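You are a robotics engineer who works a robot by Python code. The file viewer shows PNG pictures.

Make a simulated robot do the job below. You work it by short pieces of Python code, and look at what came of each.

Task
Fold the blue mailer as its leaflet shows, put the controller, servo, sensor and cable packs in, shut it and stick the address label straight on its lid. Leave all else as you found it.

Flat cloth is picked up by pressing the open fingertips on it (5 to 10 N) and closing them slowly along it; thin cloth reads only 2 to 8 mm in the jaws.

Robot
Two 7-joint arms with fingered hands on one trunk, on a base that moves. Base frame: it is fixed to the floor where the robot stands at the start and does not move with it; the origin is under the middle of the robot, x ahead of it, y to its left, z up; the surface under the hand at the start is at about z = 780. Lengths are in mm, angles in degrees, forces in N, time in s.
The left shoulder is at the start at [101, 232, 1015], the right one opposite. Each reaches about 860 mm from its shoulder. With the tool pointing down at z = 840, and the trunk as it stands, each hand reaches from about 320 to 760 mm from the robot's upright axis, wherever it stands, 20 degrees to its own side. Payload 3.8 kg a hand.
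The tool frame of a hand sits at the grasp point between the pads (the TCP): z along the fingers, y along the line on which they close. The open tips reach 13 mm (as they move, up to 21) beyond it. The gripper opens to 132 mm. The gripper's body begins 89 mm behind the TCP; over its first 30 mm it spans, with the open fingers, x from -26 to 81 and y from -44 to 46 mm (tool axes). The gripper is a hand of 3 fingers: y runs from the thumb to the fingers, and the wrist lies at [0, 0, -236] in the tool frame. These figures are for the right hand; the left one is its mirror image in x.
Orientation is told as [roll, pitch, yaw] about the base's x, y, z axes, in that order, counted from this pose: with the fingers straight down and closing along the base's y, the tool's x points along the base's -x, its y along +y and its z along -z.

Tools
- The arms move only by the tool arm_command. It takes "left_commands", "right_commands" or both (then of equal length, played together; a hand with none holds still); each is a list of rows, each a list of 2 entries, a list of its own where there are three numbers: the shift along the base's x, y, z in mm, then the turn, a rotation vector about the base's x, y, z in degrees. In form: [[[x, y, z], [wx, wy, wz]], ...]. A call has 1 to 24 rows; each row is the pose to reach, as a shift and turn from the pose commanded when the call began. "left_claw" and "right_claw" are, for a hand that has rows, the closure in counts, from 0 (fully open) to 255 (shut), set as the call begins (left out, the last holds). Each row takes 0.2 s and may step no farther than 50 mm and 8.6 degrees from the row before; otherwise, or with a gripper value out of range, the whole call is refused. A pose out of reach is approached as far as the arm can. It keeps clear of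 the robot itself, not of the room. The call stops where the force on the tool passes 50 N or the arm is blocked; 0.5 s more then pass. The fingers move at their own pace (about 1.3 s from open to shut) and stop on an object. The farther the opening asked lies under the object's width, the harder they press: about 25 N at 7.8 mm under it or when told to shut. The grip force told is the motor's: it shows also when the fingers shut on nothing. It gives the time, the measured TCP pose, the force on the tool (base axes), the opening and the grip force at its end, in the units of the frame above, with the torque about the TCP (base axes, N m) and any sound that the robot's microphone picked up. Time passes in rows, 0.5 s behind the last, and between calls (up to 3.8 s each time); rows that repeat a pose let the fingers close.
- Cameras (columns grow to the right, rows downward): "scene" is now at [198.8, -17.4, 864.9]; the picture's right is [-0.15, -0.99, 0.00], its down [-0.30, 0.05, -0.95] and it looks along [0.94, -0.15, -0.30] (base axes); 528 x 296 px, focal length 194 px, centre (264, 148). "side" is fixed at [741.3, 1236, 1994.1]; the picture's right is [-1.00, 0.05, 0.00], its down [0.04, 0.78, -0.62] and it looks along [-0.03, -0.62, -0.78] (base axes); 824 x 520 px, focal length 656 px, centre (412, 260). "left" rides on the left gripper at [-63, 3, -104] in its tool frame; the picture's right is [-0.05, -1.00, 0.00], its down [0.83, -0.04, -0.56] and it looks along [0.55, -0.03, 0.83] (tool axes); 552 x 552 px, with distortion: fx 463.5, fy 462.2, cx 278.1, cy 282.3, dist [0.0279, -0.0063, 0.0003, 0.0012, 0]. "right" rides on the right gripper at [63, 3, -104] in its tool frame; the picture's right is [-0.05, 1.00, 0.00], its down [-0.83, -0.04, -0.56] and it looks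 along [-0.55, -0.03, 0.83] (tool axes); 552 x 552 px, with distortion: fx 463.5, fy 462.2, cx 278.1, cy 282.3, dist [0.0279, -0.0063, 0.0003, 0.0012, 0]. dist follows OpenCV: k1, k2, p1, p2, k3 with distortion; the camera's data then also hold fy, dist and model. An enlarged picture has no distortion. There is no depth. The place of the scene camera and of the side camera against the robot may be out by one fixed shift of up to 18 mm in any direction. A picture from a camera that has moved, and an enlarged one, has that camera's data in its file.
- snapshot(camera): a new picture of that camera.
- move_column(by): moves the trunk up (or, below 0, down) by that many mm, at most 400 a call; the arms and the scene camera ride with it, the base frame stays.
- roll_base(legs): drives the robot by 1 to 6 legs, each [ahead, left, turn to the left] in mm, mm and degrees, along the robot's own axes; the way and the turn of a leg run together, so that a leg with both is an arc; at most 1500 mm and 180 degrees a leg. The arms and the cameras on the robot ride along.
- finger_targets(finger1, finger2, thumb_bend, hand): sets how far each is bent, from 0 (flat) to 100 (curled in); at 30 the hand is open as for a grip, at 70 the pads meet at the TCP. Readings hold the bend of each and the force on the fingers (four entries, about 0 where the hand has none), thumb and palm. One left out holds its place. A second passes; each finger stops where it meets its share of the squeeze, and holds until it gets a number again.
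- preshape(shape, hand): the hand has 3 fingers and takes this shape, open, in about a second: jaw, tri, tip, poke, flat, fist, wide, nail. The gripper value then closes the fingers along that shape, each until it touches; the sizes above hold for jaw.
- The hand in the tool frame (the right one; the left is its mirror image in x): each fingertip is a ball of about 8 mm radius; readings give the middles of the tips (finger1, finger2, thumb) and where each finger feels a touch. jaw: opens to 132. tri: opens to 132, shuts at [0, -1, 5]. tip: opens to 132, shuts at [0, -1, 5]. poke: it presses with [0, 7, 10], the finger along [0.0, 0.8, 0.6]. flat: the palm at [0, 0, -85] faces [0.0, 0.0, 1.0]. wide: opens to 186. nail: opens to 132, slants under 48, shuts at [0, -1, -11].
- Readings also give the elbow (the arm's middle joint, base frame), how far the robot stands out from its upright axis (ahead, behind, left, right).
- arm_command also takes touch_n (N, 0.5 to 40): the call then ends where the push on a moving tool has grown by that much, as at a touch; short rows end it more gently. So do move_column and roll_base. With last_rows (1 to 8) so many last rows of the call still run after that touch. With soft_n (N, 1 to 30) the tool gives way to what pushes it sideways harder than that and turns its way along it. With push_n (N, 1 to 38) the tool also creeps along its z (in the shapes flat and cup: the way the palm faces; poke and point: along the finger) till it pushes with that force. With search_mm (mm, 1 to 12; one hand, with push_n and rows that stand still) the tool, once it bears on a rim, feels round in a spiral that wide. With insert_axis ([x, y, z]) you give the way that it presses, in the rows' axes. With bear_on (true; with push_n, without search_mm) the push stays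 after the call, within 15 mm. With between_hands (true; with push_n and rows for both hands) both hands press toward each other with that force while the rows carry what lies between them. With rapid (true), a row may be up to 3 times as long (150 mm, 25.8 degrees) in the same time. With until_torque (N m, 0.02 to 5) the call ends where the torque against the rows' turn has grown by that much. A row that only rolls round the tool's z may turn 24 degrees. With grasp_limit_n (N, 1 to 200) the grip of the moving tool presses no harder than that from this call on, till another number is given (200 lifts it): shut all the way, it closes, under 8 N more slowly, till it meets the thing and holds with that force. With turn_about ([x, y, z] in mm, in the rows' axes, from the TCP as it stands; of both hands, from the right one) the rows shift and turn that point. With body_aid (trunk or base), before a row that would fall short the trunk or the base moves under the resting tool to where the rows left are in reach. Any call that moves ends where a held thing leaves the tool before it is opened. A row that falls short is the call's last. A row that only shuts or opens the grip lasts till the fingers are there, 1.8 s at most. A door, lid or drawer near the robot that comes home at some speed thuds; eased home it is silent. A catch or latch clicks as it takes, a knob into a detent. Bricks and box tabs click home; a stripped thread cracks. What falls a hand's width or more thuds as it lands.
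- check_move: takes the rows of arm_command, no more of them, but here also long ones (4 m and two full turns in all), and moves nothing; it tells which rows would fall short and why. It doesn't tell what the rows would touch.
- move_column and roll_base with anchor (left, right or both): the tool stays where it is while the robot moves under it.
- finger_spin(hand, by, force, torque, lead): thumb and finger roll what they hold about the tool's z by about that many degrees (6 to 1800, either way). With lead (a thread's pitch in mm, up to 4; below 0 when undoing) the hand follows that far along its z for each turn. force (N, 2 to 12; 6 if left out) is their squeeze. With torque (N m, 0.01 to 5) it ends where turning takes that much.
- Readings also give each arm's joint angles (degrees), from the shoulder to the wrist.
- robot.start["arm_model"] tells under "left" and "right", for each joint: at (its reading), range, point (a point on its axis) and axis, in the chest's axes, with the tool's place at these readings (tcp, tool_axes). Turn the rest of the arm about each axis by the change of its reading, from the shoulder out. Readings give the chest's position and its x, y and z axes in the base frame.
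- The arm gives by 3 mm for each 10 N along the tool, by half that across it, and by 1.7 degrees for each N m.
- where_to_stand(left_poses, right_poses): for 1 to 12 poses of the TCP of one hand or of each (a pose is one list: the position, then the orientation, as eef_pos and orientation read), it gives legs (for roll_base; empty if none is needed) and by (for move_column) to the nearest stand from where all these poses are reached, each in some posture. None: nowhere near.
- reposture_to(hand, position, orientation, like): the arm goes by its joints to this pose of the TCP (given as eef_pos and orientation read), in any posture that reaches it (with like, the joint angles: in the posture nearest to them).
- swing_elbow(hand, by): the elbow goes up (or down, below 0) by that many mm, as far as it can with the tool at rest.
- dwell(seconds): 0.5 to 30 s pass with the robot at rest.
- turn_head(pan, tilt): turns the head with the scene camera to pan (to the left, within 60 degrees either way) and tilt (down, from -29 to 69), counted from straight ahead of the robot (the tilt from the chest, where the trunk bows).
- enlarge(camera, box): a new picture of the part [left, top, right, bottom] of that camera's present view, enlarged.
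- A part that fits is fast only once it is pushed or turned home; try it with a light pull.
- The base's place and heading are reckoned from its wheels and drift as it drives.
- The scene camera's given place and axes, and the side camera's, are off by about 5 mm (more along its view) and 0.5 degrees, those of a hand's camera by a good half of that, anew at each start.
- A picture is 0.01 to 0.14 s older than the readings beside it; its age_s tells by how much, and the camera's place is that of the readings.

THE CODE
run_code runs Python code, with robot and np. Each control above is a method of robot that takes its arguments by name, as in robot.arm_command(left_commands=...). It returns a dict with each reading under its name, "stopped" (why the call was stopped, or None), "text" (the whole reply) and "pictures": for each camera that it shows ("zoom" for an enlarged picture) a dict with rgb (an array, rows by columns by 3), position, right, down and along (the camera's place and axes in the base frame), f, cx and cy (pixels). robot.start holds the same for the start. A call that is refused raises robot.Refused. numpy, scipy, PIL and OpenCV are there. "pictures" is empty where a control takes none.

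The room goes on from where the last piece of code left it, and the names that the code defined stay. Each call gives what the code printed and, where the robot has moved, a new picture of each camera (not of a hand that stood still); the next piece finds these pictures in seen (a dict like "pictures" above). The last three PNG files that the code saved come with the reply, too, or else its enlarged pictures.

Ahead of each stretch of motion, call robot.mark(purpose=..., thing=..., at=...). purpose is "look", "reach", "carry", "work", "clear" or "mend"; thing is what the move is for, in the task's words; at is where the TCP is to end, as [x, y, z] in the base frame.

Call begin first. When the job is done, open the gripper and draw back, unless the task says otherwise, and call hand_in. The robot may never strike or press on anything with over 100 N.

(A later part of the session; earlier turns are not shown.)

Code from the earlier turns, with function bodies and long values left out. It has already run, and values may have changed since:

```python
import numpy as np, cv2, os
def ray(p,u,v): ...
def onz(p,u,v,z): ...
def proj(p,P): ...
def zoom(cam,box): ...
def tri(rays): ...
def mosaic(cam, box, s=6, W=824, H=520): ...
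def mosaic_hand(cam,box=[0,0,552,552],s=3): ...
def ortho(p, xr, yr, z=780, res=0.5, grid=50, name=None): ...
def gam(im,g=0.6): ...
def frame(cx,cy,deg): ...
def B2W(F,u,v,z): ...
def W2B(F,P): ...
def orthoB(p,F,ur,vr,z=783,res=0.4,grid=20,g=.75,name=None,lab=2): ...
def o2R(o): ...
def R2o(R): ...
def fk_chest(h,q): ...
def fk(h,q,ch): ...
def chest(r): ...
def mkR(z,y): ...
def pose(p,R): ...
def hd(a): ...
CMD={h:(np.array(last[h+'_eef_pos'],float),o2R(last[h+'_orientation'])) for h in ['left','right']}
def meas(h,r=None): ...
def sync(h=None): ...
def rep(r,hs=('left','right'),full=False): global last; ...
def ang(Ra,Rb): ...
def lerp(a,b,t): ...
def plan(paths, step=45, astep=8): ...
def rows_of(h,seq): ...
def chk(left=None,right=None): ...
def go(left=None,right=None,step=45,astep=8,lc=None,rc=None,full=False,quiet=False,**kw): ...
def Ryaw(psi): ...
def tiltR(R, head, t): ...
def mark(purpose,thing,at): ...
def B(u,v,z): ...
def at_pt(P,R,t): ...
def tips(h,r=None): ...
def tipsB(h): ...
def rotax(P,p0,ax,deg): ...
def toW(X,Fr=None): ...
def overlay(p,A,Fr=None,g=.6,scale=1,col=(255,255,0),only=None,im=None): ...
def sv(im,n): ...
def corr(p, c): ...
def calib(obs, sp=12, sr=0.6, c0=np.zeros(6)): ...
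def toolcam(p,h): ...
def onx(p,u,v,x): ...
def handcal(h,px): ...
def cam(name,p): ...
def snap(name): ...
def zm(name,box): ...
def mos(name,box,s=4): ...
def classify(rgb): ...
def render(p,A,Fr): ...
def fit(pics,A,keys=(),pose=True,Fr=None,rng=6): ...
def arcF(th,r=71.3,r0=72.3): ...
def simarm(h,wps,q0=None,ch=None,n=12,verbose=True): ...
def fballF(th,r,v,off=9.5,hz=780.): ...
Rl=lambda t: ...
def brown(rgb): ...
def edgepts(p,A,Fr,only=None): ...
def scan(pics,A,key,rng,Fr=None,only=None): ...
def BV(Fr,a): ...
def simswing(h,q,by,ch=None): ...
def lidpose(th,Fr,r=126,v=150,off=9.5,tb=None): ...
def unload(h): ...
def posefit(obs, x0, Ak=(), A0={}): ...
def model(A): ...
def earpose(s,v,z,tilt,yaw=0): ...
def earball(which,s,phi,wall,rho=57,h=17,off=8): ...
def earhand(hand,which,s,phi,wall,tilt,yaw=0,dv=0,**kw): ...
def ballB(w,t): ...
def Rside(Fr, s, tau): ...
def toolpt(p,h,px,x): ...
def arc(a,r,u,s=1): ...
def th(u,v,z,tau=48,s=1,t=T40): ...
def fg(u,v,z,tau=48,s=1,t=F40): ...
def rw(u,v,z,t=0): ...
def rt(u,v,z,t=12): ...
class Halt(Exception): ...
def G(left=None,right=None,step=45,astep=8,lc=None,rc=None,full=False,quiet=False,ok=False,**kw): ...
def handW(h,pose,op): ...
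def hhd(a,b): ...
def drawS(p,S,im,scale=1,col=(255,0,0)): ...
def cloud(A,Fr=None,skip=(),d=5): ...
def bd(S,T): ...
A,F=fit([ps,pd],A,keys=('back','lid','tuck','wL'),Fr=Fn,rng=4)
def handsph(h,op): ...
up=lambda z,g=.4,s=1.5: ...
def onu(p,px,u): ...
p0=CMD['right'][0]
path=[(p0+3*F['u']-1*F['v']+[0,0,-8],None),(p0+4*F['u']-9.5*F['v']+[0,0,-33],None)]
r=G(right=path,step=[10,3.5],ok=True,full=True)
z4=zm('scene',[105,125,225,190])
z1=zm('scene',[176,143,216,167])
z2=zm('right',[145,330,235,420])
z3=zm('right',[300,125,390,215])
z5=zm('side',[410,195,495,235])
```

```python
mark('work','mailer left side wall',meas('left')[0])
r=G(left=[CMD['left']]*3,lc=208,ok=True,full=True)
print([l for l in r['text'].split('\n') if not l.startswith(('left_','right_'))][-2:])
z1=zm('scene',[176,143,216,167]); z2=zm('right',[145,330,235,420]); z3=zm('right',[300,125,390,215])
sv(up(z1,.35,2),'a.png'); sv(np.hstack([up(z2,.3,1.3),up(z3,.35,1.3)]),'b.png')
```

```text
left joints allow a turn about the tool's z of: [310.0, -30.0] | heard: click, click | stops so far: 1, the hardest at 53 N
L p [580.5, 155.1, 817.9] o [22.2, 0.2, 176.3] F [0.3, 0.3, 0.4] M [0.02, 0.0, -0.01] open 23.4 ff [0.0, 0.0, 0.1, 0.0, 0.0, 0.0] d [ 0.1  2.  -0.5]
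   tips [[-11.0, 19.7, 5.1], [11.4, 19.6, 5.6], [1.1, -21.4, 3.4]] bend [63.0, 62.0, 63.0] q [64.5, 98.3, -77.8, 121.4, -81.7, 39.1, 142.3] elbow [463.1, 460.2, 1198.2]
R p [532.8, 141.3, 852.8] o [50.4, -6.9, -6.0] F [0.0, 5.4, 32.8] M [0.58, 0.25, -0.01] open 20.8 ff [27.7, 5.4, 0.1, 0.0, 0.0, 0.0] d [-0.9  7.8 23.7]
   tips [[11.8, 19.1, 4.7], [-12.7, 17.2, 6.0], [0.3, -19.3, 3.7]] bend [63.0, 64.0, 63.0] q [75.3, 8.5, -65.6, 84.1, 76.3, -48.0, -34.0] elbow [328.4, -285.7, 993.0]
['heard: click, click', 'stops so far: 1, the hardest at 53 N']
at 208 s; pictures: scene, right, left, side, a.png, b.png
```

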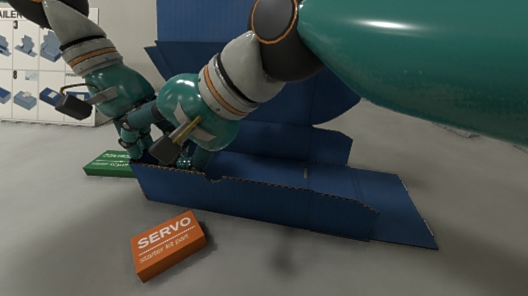

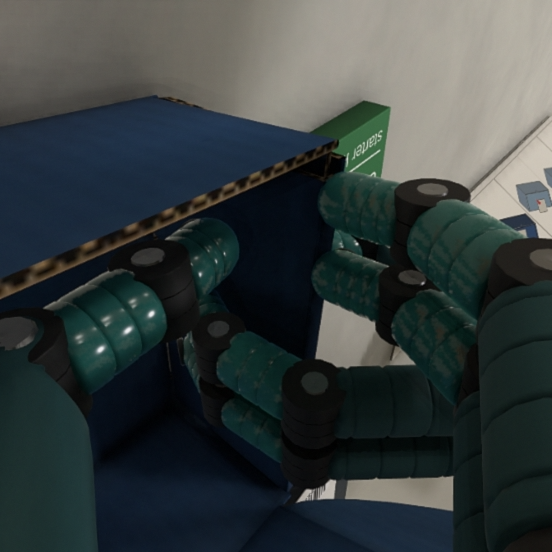

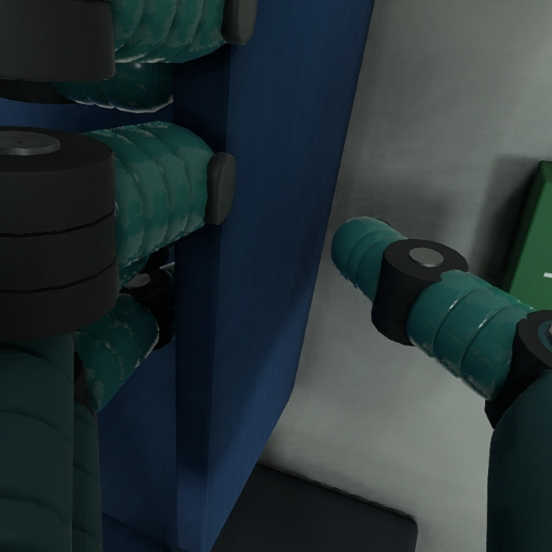

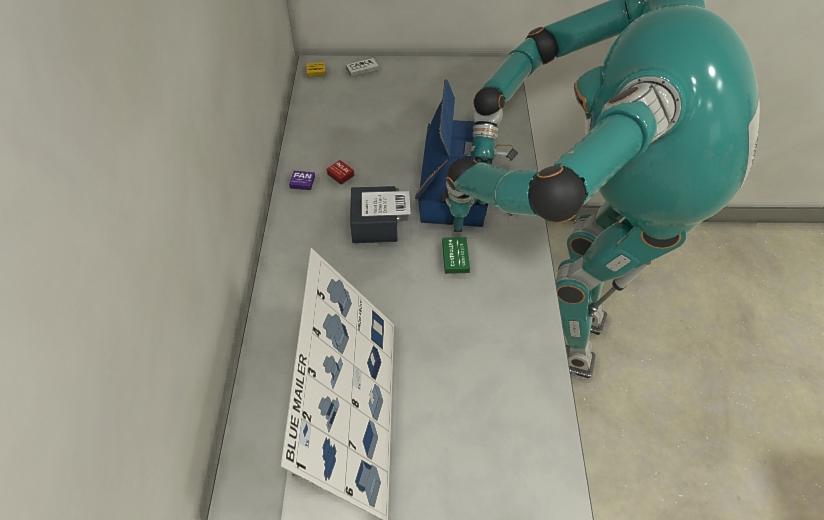

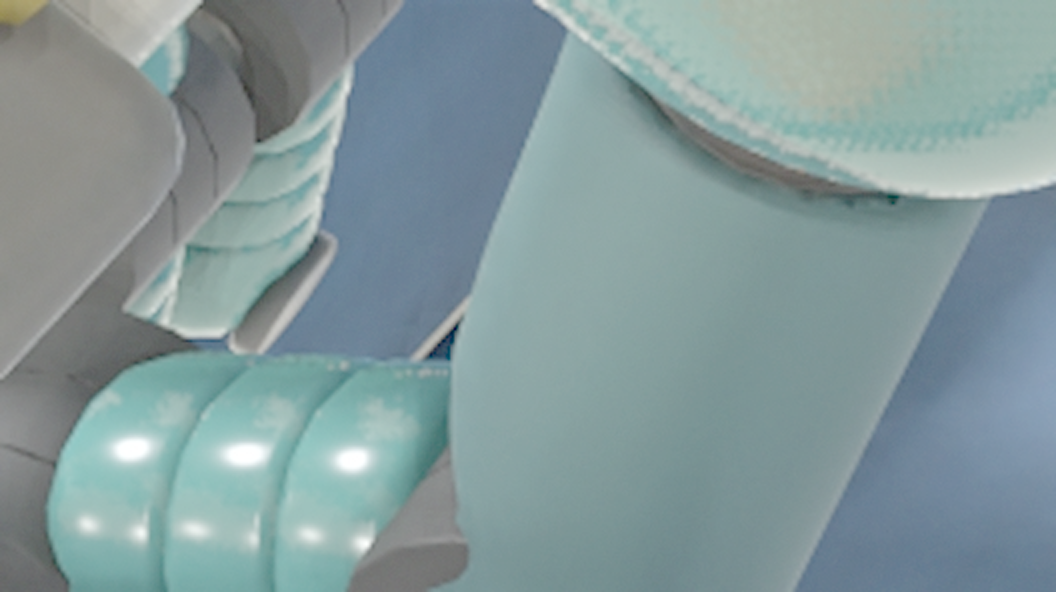

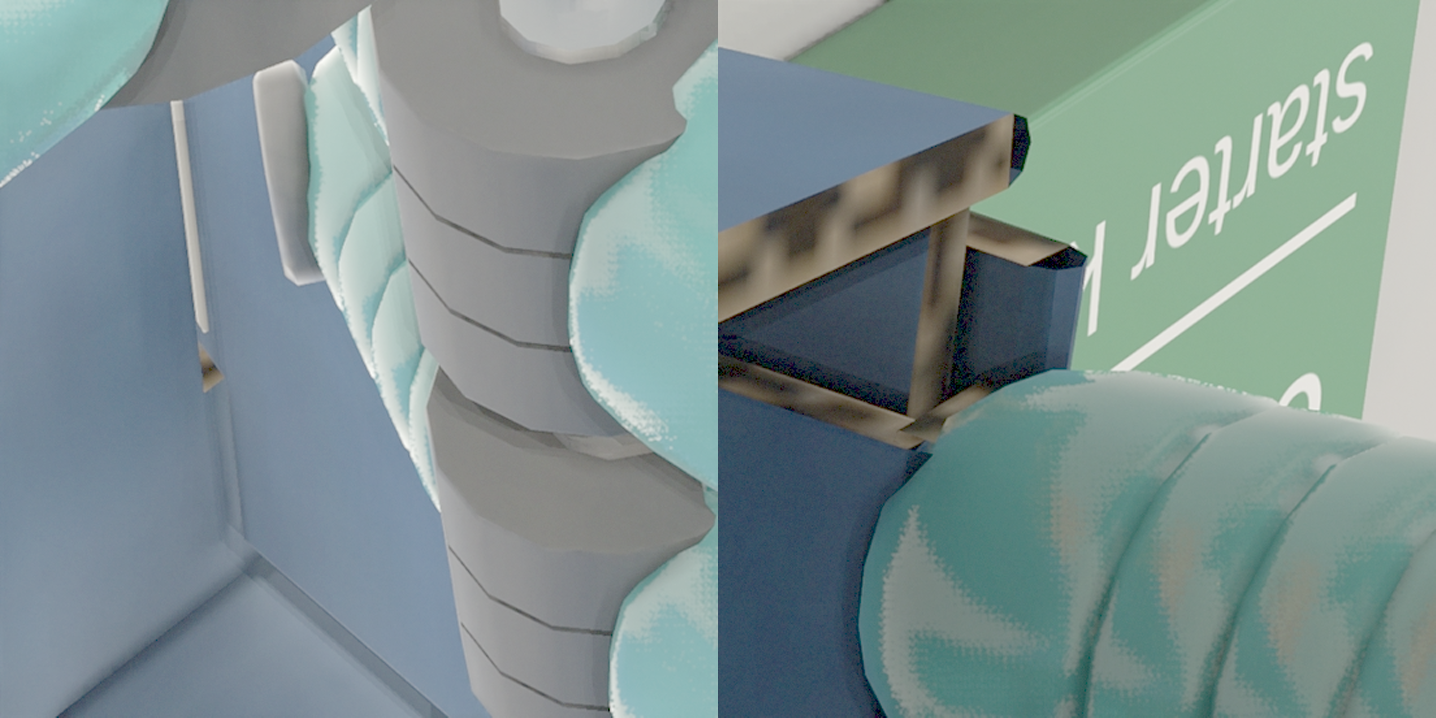

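```python
ps=mos('scene',[100,60,500,280],3); pd=zm('side',[370,70,570,260])
A.update(front=86,feL=90,beL=90)
A,F=fit([ps,pd],A,keys=('back','lid','tuck'),Fr=F,rng=3)
sv(overlay(ps,A,F),'a.png')
Tl=cloud(A,F,skip=[k for k in model(A) if k not in('lid','wR','tuck')]); Ts=cloud(A,F,skip=('lid','wR','tuck','beR','feR'))
def backpath(t0,t1):
    w0=[earhand('right','b',-1,-5,85,t0,dv=45,h=30),earhand('right','b',-1,-5,85,t0,dv=15),earhand('right','b',-1,-4,85,t0)]
    w1=[earhand('right','b',-1,p,86,t0+(t1-t0)*t,y,h=h) for p,t,y,h in ((10,0,0,16),(25,0,0,16),(40,.1,2,16),(55,.2,4,16),(70,.35,7,17),(85,.5,10,18),(100,.65,13,19),(112,.8,15,20),(123,.9,17,20),(132,1,18,20))]
    return w0,w1
for t0,t1 in((25,37),(32,40),(38,42)):
    w0,w1=backpath(t0,t1); print(t0,t1,[(round(bd(handW('right',w,15)[45:],Tl)+0),round(Tl.query(handW('right',w,15)[:45,:3])[0].min()-13),round(bd(handW('right',w,15),Ts))) for w in w0+w1])
simarm('right',[w0[0],w1[-1]])
```

```text
F [568.8  31.1] -7.67 {'back': np.float64(86.9), 'lid': np.float64(27.7), 'tuck': np.float64(-45.9)}
25 37 [(45, 60, 15), (19, 39, 2), (9, 28, 2), (0, 34, 2), (-3, 40, 3), (3, 35, 5), (7, 30, 6), (7, 26, 8), (7, 24, 10), (2, 22, 12), (-3, 21, 14), (-8, 19, 14), (-13, 16, 11)]
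32 40 [(58, 69, 14), (30, 50, 1), (18, 38, 1), (12, 43, 1), (10, 49, 2), (12, 45, 4), (16, 39, 5), (16, 34, 7), (13, 30, 10), (9, 26, 12), (3, 23, 13), (-3, 20, 14), (-9, 17, 11)]
38 42 [(64, 73, 13), (41, 59, 0), (28, 47, 0), (24, 52, 0), (22, 57, 1), (21, 51, 3), (22, 45, 4), (22, 40, 7), (19, 35, 9), (13, 29, 12), (7, 25, 13), (1, 21, 14), (-6, 18, 11)]
right err 0.0 0.0 q [  78.   28.  -55.   55.  101.  -74. -166.] elbow [ 304. -386. 1036.] wrist [ 598. -342. 1000.]
right err 0.0 0.0 q [  74.   25.  -60.   77.   94.  -61. -126.] elbow [ 297. -372. 1006.] wrist [ 549. -213.  988.]
at 208 s; pictures: a.png
```

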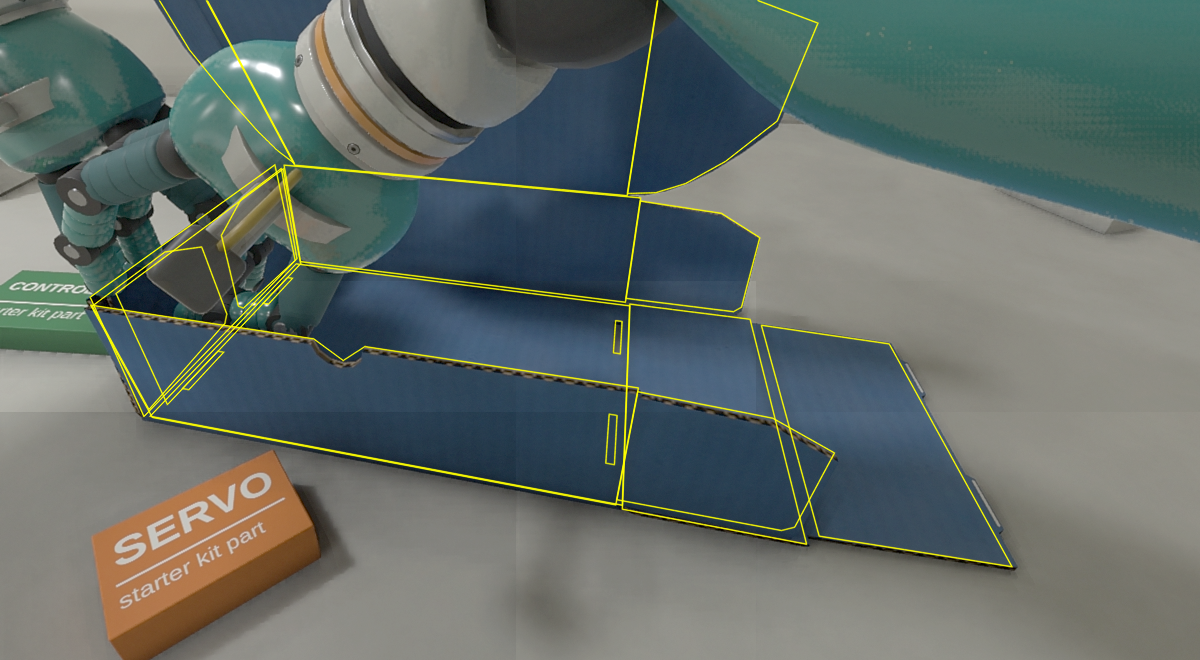

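```python
def backpath(t0,t1,W=88):
    w0=[earhand('right','b',-1,-6,W,t0,dv=42,h=32),earhand('right','b',-1,-6,W,t0,dv=15,h=21),earhand('right','b',-1,-4,W,t0,h=20)]
    w1=[earhand('right','b',-1,p,W+1,t0+(t1-t0)*t,y,h=h) for p,t,y,h in ((10,0,0,20),(25,0,0,20),(40,.1,2,19),(55,.2,4,19),(70,.35,7,19),(85,.5,10,19),(100,.65,13,19),(112,.8,15,20),(123,.9,17,20),(131,1,18,20))]
    return w0,w1
w0,w1=backpath(31,45)
cR=CMD['right']; cL=CMD['left']; mR=meas('right')
RLf=Ryaw(F['deg']+90); Lf=(B(-80,10,829),RLf)
wr=[(mR[0]+[0,0,14]-6*F['v'],cR[1]),(B(-56,70,905),cR[1]),(B(-50,-60,915),lerp(cR,w0[0],.3)[1]),(B(-10,-205,890),lerp(cR,w0[0],.75)[1]),(B(50,-228,845),w0[0][1]),w0[0]]
wl=[cL,(cL[0]+[0,0,18]+3*F['v'],lerp(cL,Lf,.0)[1]),(B(-22,125,888),lerp(cL,Lf,.1)[1]),(B(-62,65,893),lerp(cL,Lf,.6)[1]),(B(-80,10,880),RLf),Lf]
Tb=cloud(A,F); sq=plan({'left':wl,'right':wr})
print([(round(hhd(handW('left',a,28),handW('right',b,17))),round(bd(handW('left',a,28),Tb)),round(bd(handW('right',b,17),Tb))) for a,b in zip(sq['left'],sq['right'])])
simarm('left',wl); simarm('right',wr+[w1[-1]]); chk(right=wr+w0[1:]+w1[::3]);
for w,p in zip(w1,(10,25,40,55,70,85,100,112,123,131)):
    Te=cloud(dict(A,back=89,beR=p),F,skip=[k for k in model(A) if k!='beR']); S=handW('right',w,15); d=Te.query(S[:,:3])[0]-S[:,3]-1.5
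    print(p,round(d[30]),round(d[33:45].min()),round(d[:30].min()),round(bd(S,Tl)),round(bd(S,Ts)),end=' | ')
```

```text
[(4, 2, 8), (8, 0, 23), (19, -1, 29), (30, -1, 25), (56, 3, 23), (86, 13, 22), (117, 16, 23), (127, 12, 26), (137, 6, 29), (148, 4, 28), (162, 10, 30), (177, 18, 33), (195, 24, 41), (213, 24, 51), (216, 22, 50), (220, 19, 53), (218, 17, 43), (218, 17, 35), (221, 17, 31), (217, 10, 23), (214, 12, 14)]
left err 0.0 0.0 q [ 65.  98. -78. 121. -82.  40. 143.] elbow [ 460.  461. 1197.] wrist [ 587.  241. 1038.]
left err 0.0 0.0 q [ 66. 100. -77. 122. -79.  41. 142.] elbow [ 453.  465. 1207.] wrist [ 587.  244. 1056.]
left err 0.0 0.0 q [ 70. 106. -73. 127. -74.  49. 134.] elbow [ 435.  472. 1233.] wrist [ 576.  239. 1110.]
left err 0.0 0.0 q [ 78.  90. -70. 134. -86.  68. 115.] elbow [ 496.  425. 1198.] wrist [ 537.  137. 1126.]
left err 0.0 0.0 q [ 85.  72. -74. 135. -96.  81. 100.] elbow [ 551.  341. 1164.] wrist [ 491.   52. 1116.]
left err 0.0 0.0 q [  80.   69.  -78.  133. -105.   78.  100.] elbow [ 552.  336. 1134.] wrist [ 491.   52. 1065.]
right err 0.0 0.0 q [ 78.   9. -65.  86.  76. -51. -30.] elbow [ 333. -286. 1004.] wrist [ 496.  -37. 1025.]
right err 0.0 0.0 q [ 80.  15. -63.  94.  77. -55. -27.] elbow [ 332. -316. 1020.] wrist [ 487.  -64. 1063.]
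right err 0.0 0.0 q [ 78.  32. -58. 100.  92. -63. -64.] elbow [ 294. -404. 1042.] wrist [ 492. -184. 1086.]
right err 0.0 0.0 q [  76.   42.  -54.   90.   99.  -75. -120.] elbow [ 258. -450. 1058.] wrist [ 520. -307. 1083.]
right err 0.0 0.0 q [  78.   35.  -56.   72.   96.  -75. -152.] elbow [ 288. -417. 1052.] wrist [ 572. -322. 1048.]
right err 0.0 0.0 q [  80.   28.  -57.   58.   95.  -74. -159.] elbow [ 311. -383. 1046.] wrist [ 601. -315. 1020.]
right err 0.0 0.0 q [  71.   25.  -57.   77.   94.  -62. -129.] elbow [ 287. -372.  992.] wrist [ 546. -223.  977.]
chk: every row is in reach
10 0 9 10 8 5 | 25 0 10 7 8 6 | 40 0 10 6 8 5 | 55 0 9 7 9 6 | 70 0 9 6 10 7 | 85 0 7 6 11 8 | 100 0 5 6 12 9 | 112 0 3 8 10 10 | 123 0 1 10 5 11 | 131 0 0 12 2 11 |
at 208 s; pictures: scene, side
```

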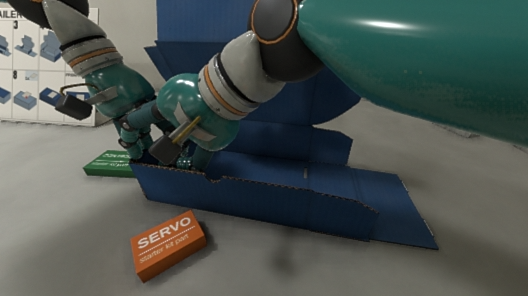

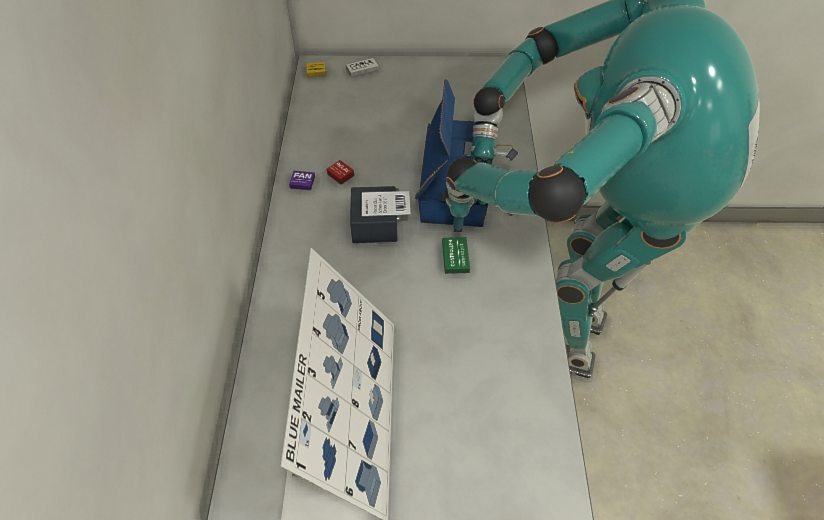

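```python
import re
def G(left=None,right=None,step=45,astep=8,lc=None,rc=None,full=False,quiet=False,ok=False,cont=False,**kw):
    paths={h:w for h,w in (('left',left),('right',right)) if w is not None}
    seq=plan(paths,step,astep); hs=list(seq); n=len(seq[hs[0]]); i=0; first=True
    while i<n:
        nch=int(np.ceil((n-i)/24)); sz=int(np.ceil((n-i)/nch))
        a={h+'_commands':rows_of(h,seq[h][i:i+sz]) for h in hs}
        if lc is not None and first: a['left_claw']=int(lc)
        if rc is not None and first: a['right_claw']=int(rc)
        first=False
        r=robot.arm_command(**a,**kw); globals()['last']=r
        if 'heard' in r['text']: print([l for l in r['text'].split('\n') if 'heard' in l])
        if r['stopped']:
            for h in hs: CMD[h]=meas(h,r)
            rep(r,('left','right'),full)
            if cont and 'held thing' in r['stopped']:
                d=[sum(np.linalg.norm(seq[h][j][0]-CMD[h][0])+3*ang(seq[h][j][1],CMD[h][1]) for h in hs) for j in range(i,i+sz)]; j=i+int(np.argmin(d))
                rest=plan({h:[seq[h][min(j+1,n-1)]] for h in hs},45,8)
                seq={h:rest[h]+seq[h][j+2:] for h in hs}; n=len(seq[hs[0]]); i=0; continue
            if ok: return r
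            raise Halt(r['stopped'])
        for h in hs:
            CMD[h]=meas(h,r) if ('push_n' in kw or 'soft_n' in kw) else seq[h][i+sz-1]
        i+=sz
    rep(r,hs if quiet else ('left','right'),full)
    for h in hs:
        if np.linalg.norm(meas(h,r)[0]-CMD[h][0])>12 and not ok: raise Halt('short '+h)
    return r
def clr(wl,wr,ol,or_,Tb,step=45):
    paths={h:w for h,w in (('left',wl),('right',wr)) if w is not None}; sq=plan(paths,step); n=len(list(sq.values())[0]); out=[]
    for i in range(n):
        a=handW('left',sq['left'][i] if wl else meas('left'),ol); b=handW('right',sq['right'][i] if wr else meas('right'),or_)
        out.append((round(hhd(a,b)),round(bd(a,Tb)),round(bd(b,Tb))))
    print(out); return np.array(out)
wl=[cL,(cL[0]+[0,0,18]-2*F['v'],cL[1]),(B(-28,118,890),lerp(cL,Lf,.1)[1]),(B(-70,65,893),lerp(cL,Lf,.6)[1]),(B(-80,10,880),RLf),Lf]
c=clr(wl,wr,34,17,Tb); assert c.min()>0
mark('reach','mailer back right ear',w0[0][0])
G(left=wl,right=wr,lc=189,rc=226,step=[20,40,45,45,45,30],cont=True,full=True)
print(tipsB('left'),tipsB('right'))
ps=mos('scene',[100,60,500,280],3); pd=zm('side',[370,70,570,260]); pl=snap('left'); pr=snap('right')
A,F=fit([ps,pd],A,keys=('back','lid','tuck'),Fr=F,rng=3)
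sv(overlay(ps,A,F),'a.png'); sv(np.hstack([overlay(pl,A,F),overlay(pr,A,F)]),'b.png')
```

```text
[(5, 5, 8), (8, 6, 23), (16, 7, 29), (24, 8, 25), (48, 10, 23), (78, 10, 22), (109, 17, 23), (119, 14, 26), (130, 8, 29), (143, 10, 28), (159, 15, 30), (176, 19, 33), (195, 26, 41), (214, 27, 51), (217, 23, 50), (222, 21, 53), (219, 20, 43), (218, 20, 35), (221, 19, 31), (217, 13, 23), (214, 15, 14)]
left joints allow a turn about the tool's z of: [270.0, -70.0] | right joints allow a turn about the tool's z of: [330.0, -10.0] | stops so far: 1, the hardest at 53 N
L p [492.5, 51.6, 831.0] o [0.4, 0.0, 82.5] F [-0.1, -0.1, 1.1] M [-0.06, 0.01, 0.0] open 33.5 ff [0.0, 0.0, 0.0, 0.0, 0.0, 0.1] d [ 1.7 -0.1  2. ]
   tips [[-11.3, 24.3, 5.0], [12.3, 24.7, 5.6], [-1.0, -25.8, 4.3]] bend [60.0, 59.0, 60.0] q [80.8, 68.9, -79.2, 132.5, -104.0, 77.3, 100.0] elbow [553.7, 332.6, 1138.6]
R p [615.7, -193.4, 819.6] o [0.1, -31.3, 82.1] F [0.1, -0.3, 0.3] M [0.02, -0.01, -0.03] open 14.7 ff [0.0, 0.1, 0.0, 0.1, 0.0, 0.0] d [-2.   0.6  2.3]
   tips [[11.9, 15.1, 4.7], [-12.4, 15.3, 5.4], [-0.8, -15.8, 4.2]] bend [66.0, 66.0, 65.0] q [79.1, 27.9, -56.0, 59.3, 94.5, -74.8, -157.9] elbow [309.2, -387.7, 1044.5]
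[[-102.7   21.3  826.2]
 [-103.    -2.3  825.6]
 [ -52.5   11.2  826.5]] [[  61.3 -223.9  809.4]
 [  61.2 -202.8  821.5]
 [  92.3 -213.4  816.4]]
F [570.2  26.6] -7.42 {'back': np.float64(86.9), 'lid': np.float64(27.7), 'tuck': np.float64(-45.9)}
at 214 s; pictures: scene, right, left, side, a.png, b.png
```

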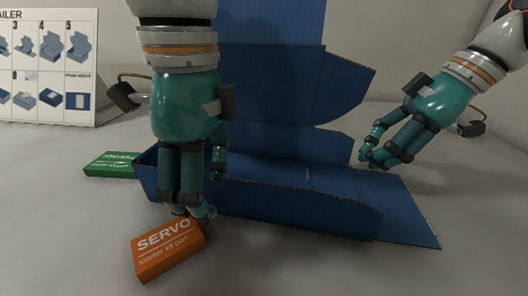

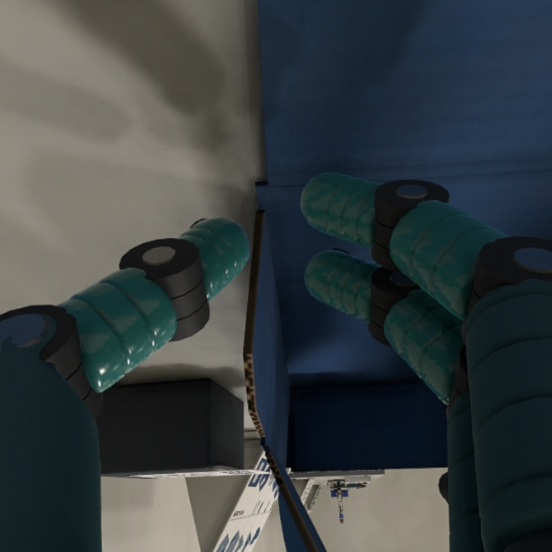

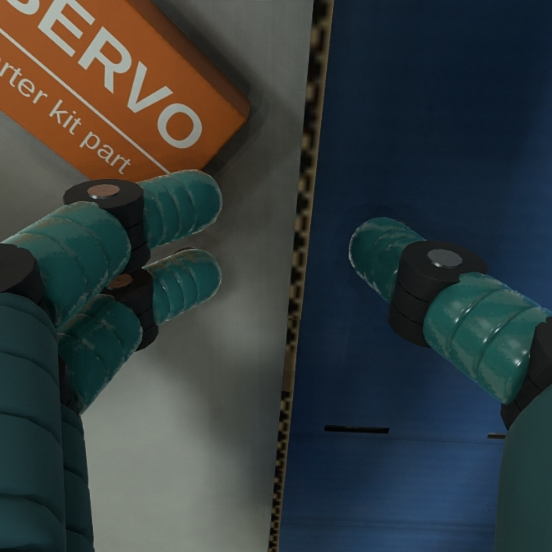

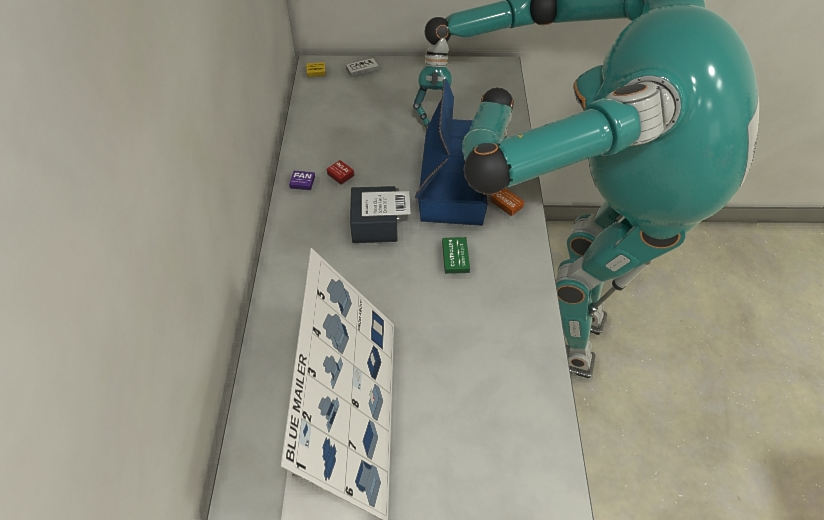

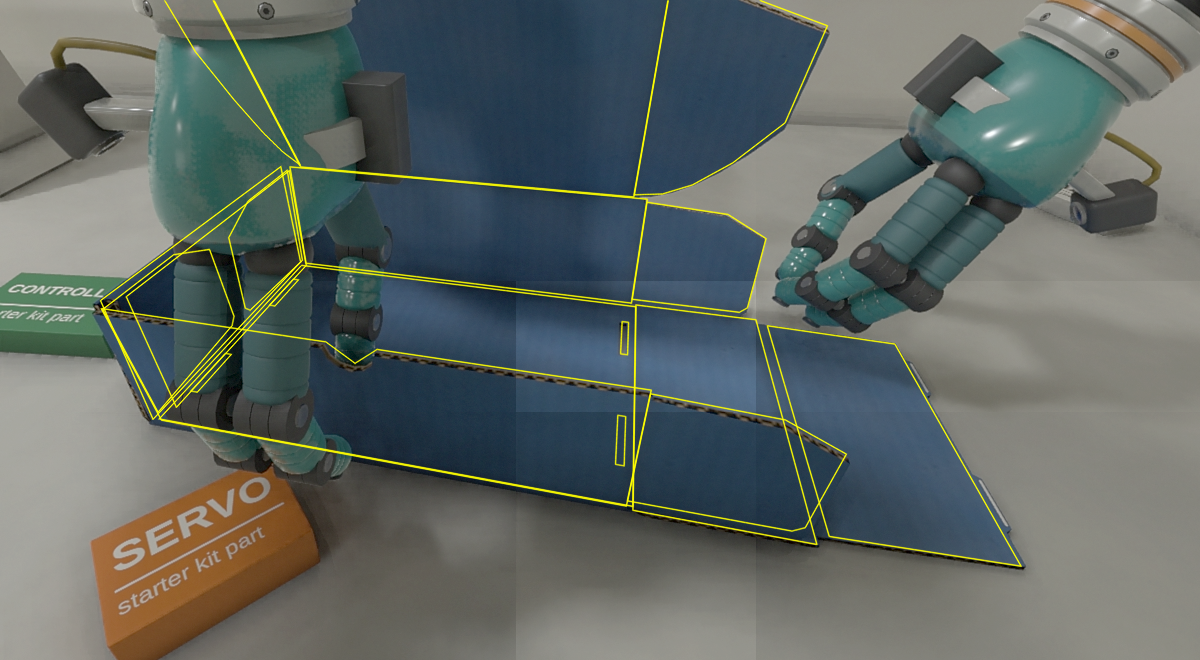

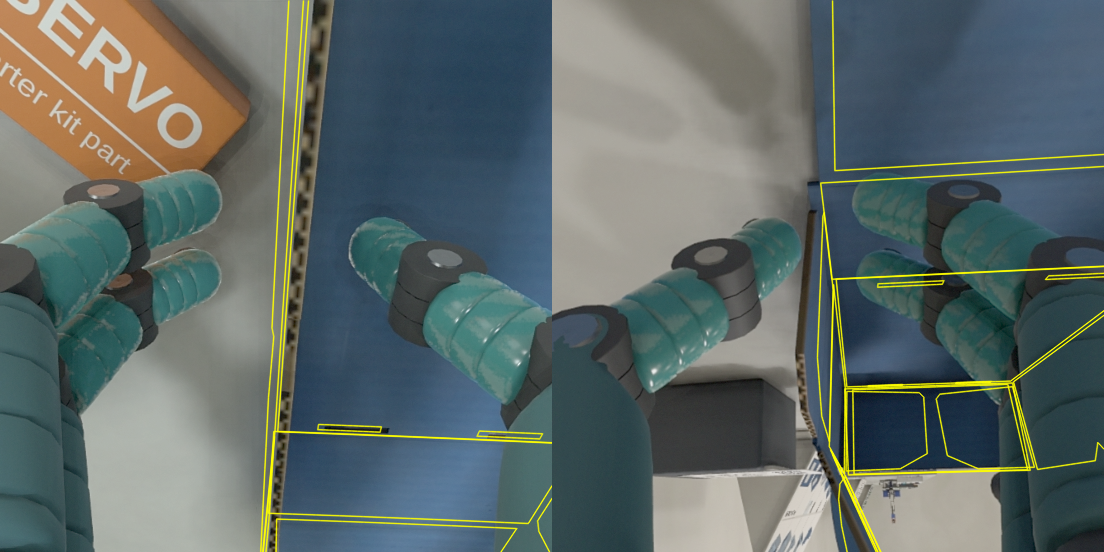

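```python
F=frame(573.8,26.2,-7.3)
Lf=(CMD['left'][0]+1*F['u'],CMD['left'][1])
mark('reach','mailer front wall',Lf[0])
G(left=[Lf,Lf],lc=255,grasp_limit_n=24,quiet=True)
w0,w1=backpath(31,45)
Lh=(Lf[0]+[0,0,-5.5],Lf[1])
mark('work','mailer back right ear',w1[-1][0])
G(left=[Lh,Lh],right=w0[1:],step=[18,8])
r=G(right=w1[:6],step=16,touch_n=6,ok=True)
print(tipsB('right'))
ps=mos('scene',[200,80,460,260],3); pr=snap('right')
sv(overlay(ps,dict(A,beR=85),F),'a.png'); sv(overlay(pr,dict(A,beR=85),F),'b.png')
```

```text
left joints allow a turn about the tool's z of: [270.0, -70.0] | stops so far: 1, the hardest at 53 N
L p [492.8, 51.6, 831.0] o [0.4, 0.0, 82.5] F [0.1, -0.2, 0.6] M [-0.03, 0.01, -0.03] open 12.8 ff [0.1, 0.1, 0.0, 0.0, 0.0, 0.0] d [1. 0. 2.]
left joints allow a turn about the tool's z of: [270.0, -70.0] | right joints allow a turn about the tool's z of: [330.0, -10.0] | stops so far: 1, the hardest at 53 N
L p [493.6, 52.3, 828.5] o [0.1, 0.1, 82.4] F [0.1, 0.1, 8.9] M [-0.01, 0.03, -0.06] open 0.0 ff [10.6, 13.1, 0.0, 0.0, 24.9, 0.1] d [1.8 0.7 5. ]
R p [627.3, -155.9, 808.9] o [0.2, -31.2, 82.6] F [-0.2, 0.5, 0.2] M [-0.02, 0.04, 0.01] open 14.7 ff [0.0, 0.0, 0.0, 0.0, 0.1, 0.0] d [0.2 1.3 3.5]
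right joints allow a turn about the tool's z of: [310.0, -30.0] | stops so far: 1, the hardest at 53 N
L p [493.5, 52.2, 828.4] o [0.1, 0.1, 82.3] F [-0.3, 0.8, 8.2] M [-0.03, 0.03, -0.02] open 0.0 ff [10.8, 13.5, 0.0, 0.1, 25.1, 0.0] d [1.7 0.6 4.9]
R p [562.9, -104.7, 811.1] o [7.4, -37.4, 70.2] F [0.4, -0.9, 0.0] M [-0.01, -0.01, -0.02] open 15.5 ff [0.1, 0.1, 0.1, 0.0, 1.0, 0.0] d [0.8 2.  3.8]
[[ -11.1 -135.5  801.7]
 [  -7.1 -116.2  815.9]
 [  21.5 -130.2  806.7]]
at 220 s; pictures: scene, right, left, side, a.png, b.png
```

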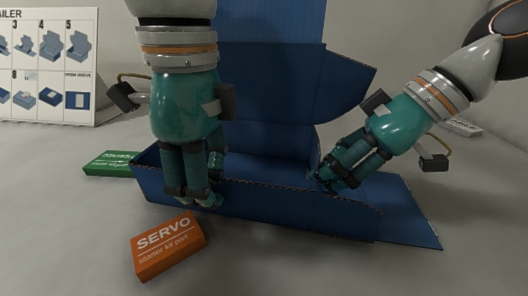

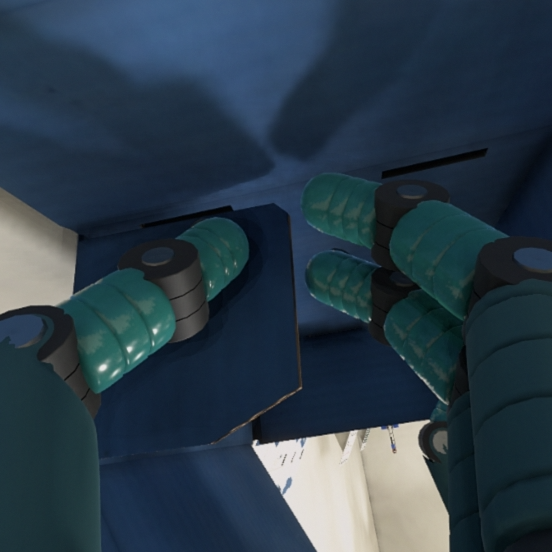

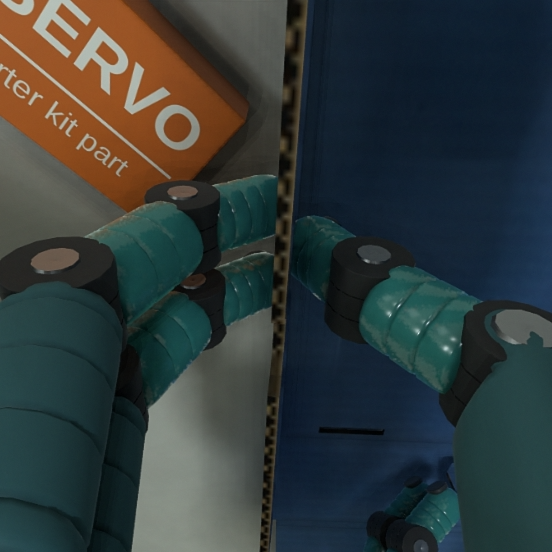

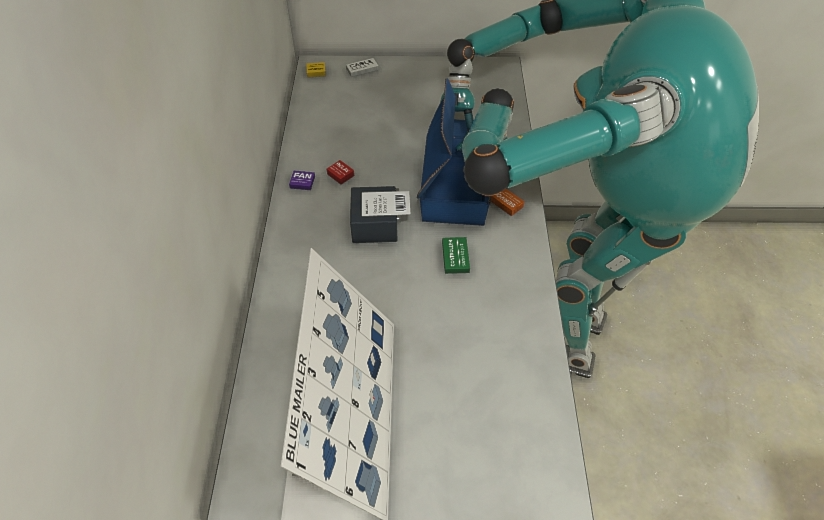

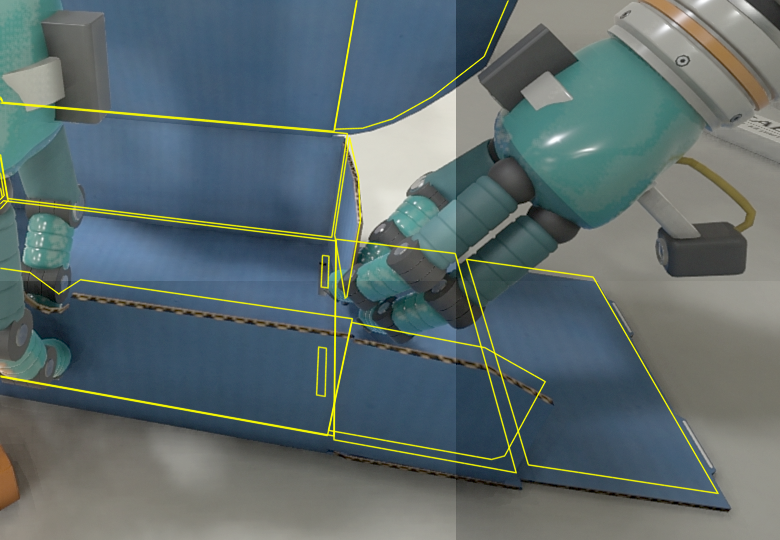

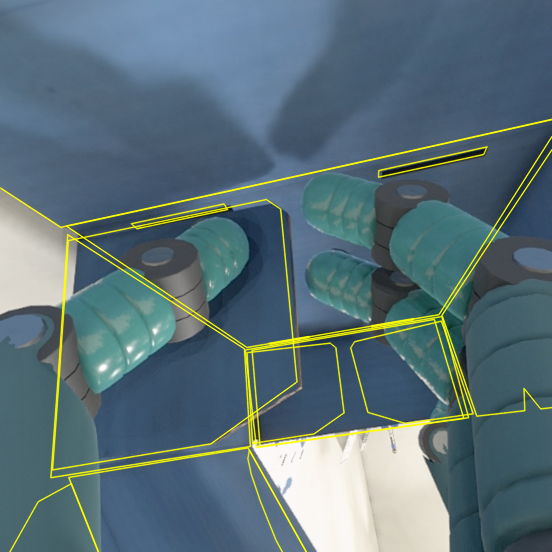

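```python
r=G(right=w1[6:]+[w1[-1]],step=16,quiet=True); print(tipsB('right'))
pr=snap('right'); pd=zm('side',[400,90,520,190]); scan([pr],dict(A,back=89),'beR',(110,150),only=['beR'])
Rq=tiltR(Ryaw(F['deg']+90),F['deg']-90,29)
w2=[earhand('right','b',-1,112,88,41,15,h=21),earhand('right','b',-1,88,88,37,10,h=22),(B(-5,-160,812),Rq),(B(-25,-207,813),Rq)]
mark('clear','mailer back right ear',w2[-1][0])
G(right=w2,step=26,quiet=True)
ps=mos('scene',[200,80,460,260],3); pr=snap('right'); pd=zm('side',[400,90,520,190])
A['beR']=scan([pr,pd],A,'beR',(70,115),only=['beR']); scan([pr,pd],A,'front',(75,100),only=['front','feR'])
sv(overlay(ps,A,F),'a.png'); sv(overlay(pr,A,F),'b.png')
```

```text
right joints allow a turn about the tool's z of: [330.0, -40.0] | stops so far: 1, the hardest at 53 N
R p [573.8, -60.1, 812.2] o [16.9, -42.4, 58.2] F [-1.0, -0.8, -1.2] M [-0.02, 0.01, -0.01] open 15.2 ff [0.0, 0.1, 0.0, 0.1, 0.9, 0.1] d [-0.2  1.8  2.6]
[[ -7.  -87.  804.1]
 [  0.2 -70.1 820. ]
 [ 26.3 -85.5 806.4]]
beR [(np.float64(110.0), 0, 0)]
right joints allow a turn about the tool's z of: [310.0, -30.0] | stops so far: 1, the hardest at 53 N
R p [522.9, -173.3, 812.9] o [-0.2, -29.3, 82.5] F [0.2, 0.9, 0.6] M [-0.04, -0.02, -0.01] open 14.1 ff [0.0, 0.0, 0.0, 0.0, 0.0, 0.1] d [ 0.2  2.6 -0.1]
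beR [(np.float64(70.0), 0, 0), (np.float64(114.0), 75, 41)]
front [(np.float64(85.0), 2, 0), (np.float64(75.0), 201, 140)]
at 223 s; pictures: scene, right, side, a.png, b.png
```

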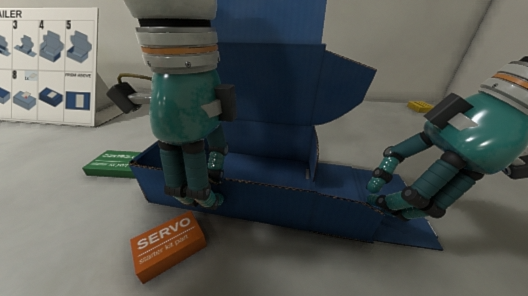

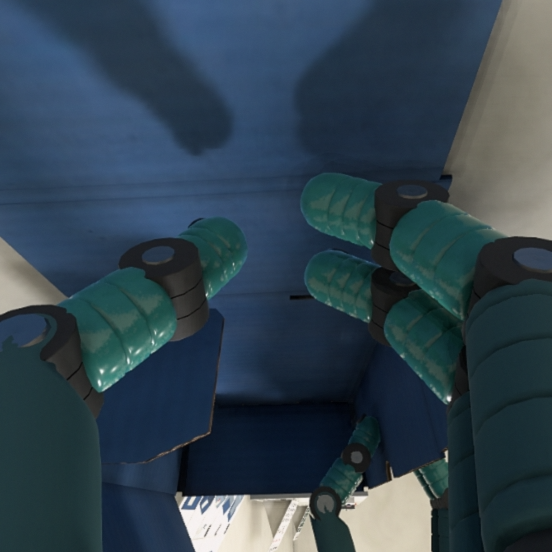

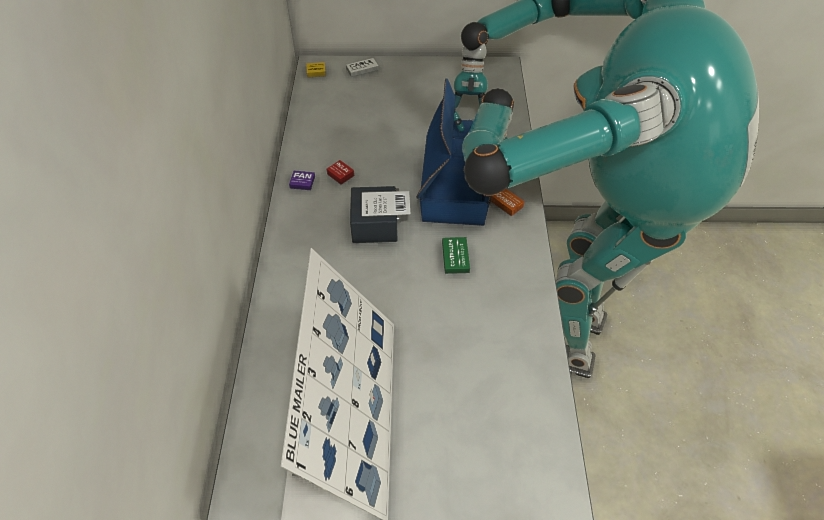

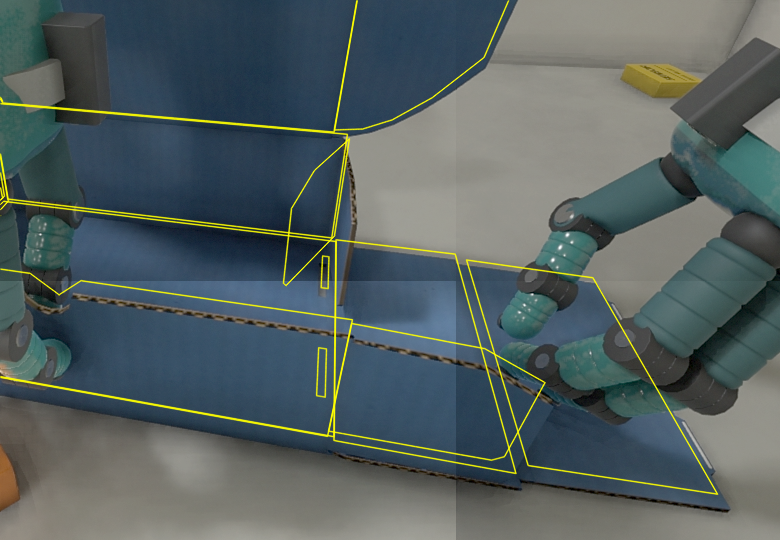

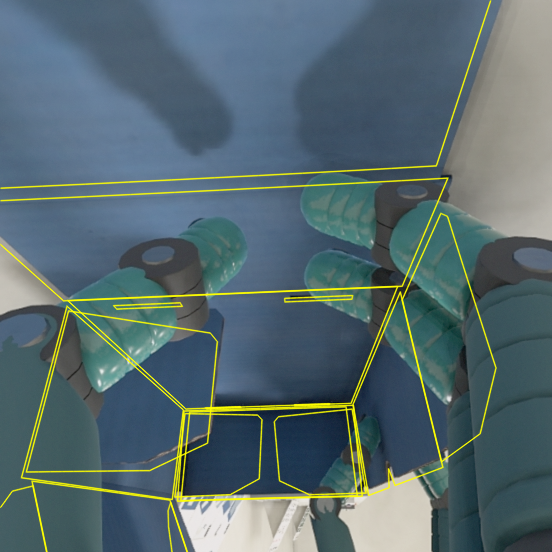

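```python
A['beR']=86; Wl=86
w0=[earhand('right','f',-1,-8,Wl,26,dv=40,h=28,rho=55),earhand('right','f',-1,-6,Wl,25,dv=14,h=24,rho=55),earhand('right','f',-1,-3,Wl,25,h=23,rho=55)]
w1=[earhand('right','f',-1,p,Wl,t,-y,h=h,rho=55) for p,t,y,h in ((10,25,0,23),(25,25,0,22),(40,25,2,21),(55,26,4,20),(70,28,6,20),(85,30,8,21),(100,32,10,22),(113,34,11,23),(126,35,12,24),(136,36,12,25))]
c=clr(None,w0,0,15,cloud(A,F),step=20); c=clr(None,w0[-1:]+w1,0,15,cloud(A,F,skip=('feR','beR')),step=200); simarm('right',[w0[0],w1[-1]])
mark('work','mailer front right ear',w1[-1][0])
G(right=w0,step=[28,18,8],quiet=True)
r=G(right=w1[:5],step=16,touch_n=6,ok=True)
print(tipsB('right'))
ps=mos('scene',[200,80,460,260],3); pr=snap('right')
sv(gam(ps['rgb']),'a.png'); sv(overlay(pr,dict(A,feR=70),F),'b.png')
```

```text
[(181, -4, 9), (182, -4, 8), (185, -4, 12), (171, -4, 9), (158, -4, 6), (145, -4, 3)]
[(145, -4, 7), (147, -4, 5), (148, -4, 5), (145, -4, 5), (142, -4, 5), (138, -4, 5), (131, -4, 6), (121, -4, 6), (112, -4, 6), (100, -4, 6), (90, -4, 7)]
right err 0.0 0.0 q [  68.   48.  -60.  105.   85.  -70. -133.] elbow [ 216. -471. 1033.] wrist [ 452. -288. 1021.]
right err 0.0 0.0 q [  73.   27.  -60.   85.   87.  -65. -148.] elbow [ 291. -383. 1007.] wrist [ 530. -204. 1001.]
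right joints allow a turn about the tool's z of: [320.0, -40.0] | stops so far: 1, the hardest at 53 N
R p [476.2, -144.1, 808.7] o [-0.3, -25.1, 82.7] F [0.0, -0.2, -0.3] M [0.02, -0.03, 0.02] open 14.1 ff [0.0, 0.1, 0.1, 0.0, 0.1, 0.0] d [1.2 3.  4.6]
right joints allow a turn about the tool's z of: [340.0, -30.0] | stops so far: 1, the hardest at 53 N
L p [493.5, 52.2, 828.3] o [0.1, 0.1, 82.3] F [0.4, 0.4, 6.9] M [0.0, -0.01, -0.08] open 0.0 ff [10.4, 14.5, 0.0, 0.0, 25.6, 0.0] d [1.7 0.6 4.8]
R p [541.3, -128.8, 809.6] o [-3.3, -28.1, 89.2] F [-0.8, -0.4, 0.4] M [0.0, 0.05, 0.03] open 14.5 ff [0.0, 0.9, 0.1, 0.1, 0.1, 0.0] d [ 0.4 -0.2  4.1]
[[ -26.4 -167.4  799.1]
 [ -29.  -145.8  809.9]
 [   4.5 -154.9  806.2]]
at 228 s; pictures: scene, right, side, a.png, b.png
```

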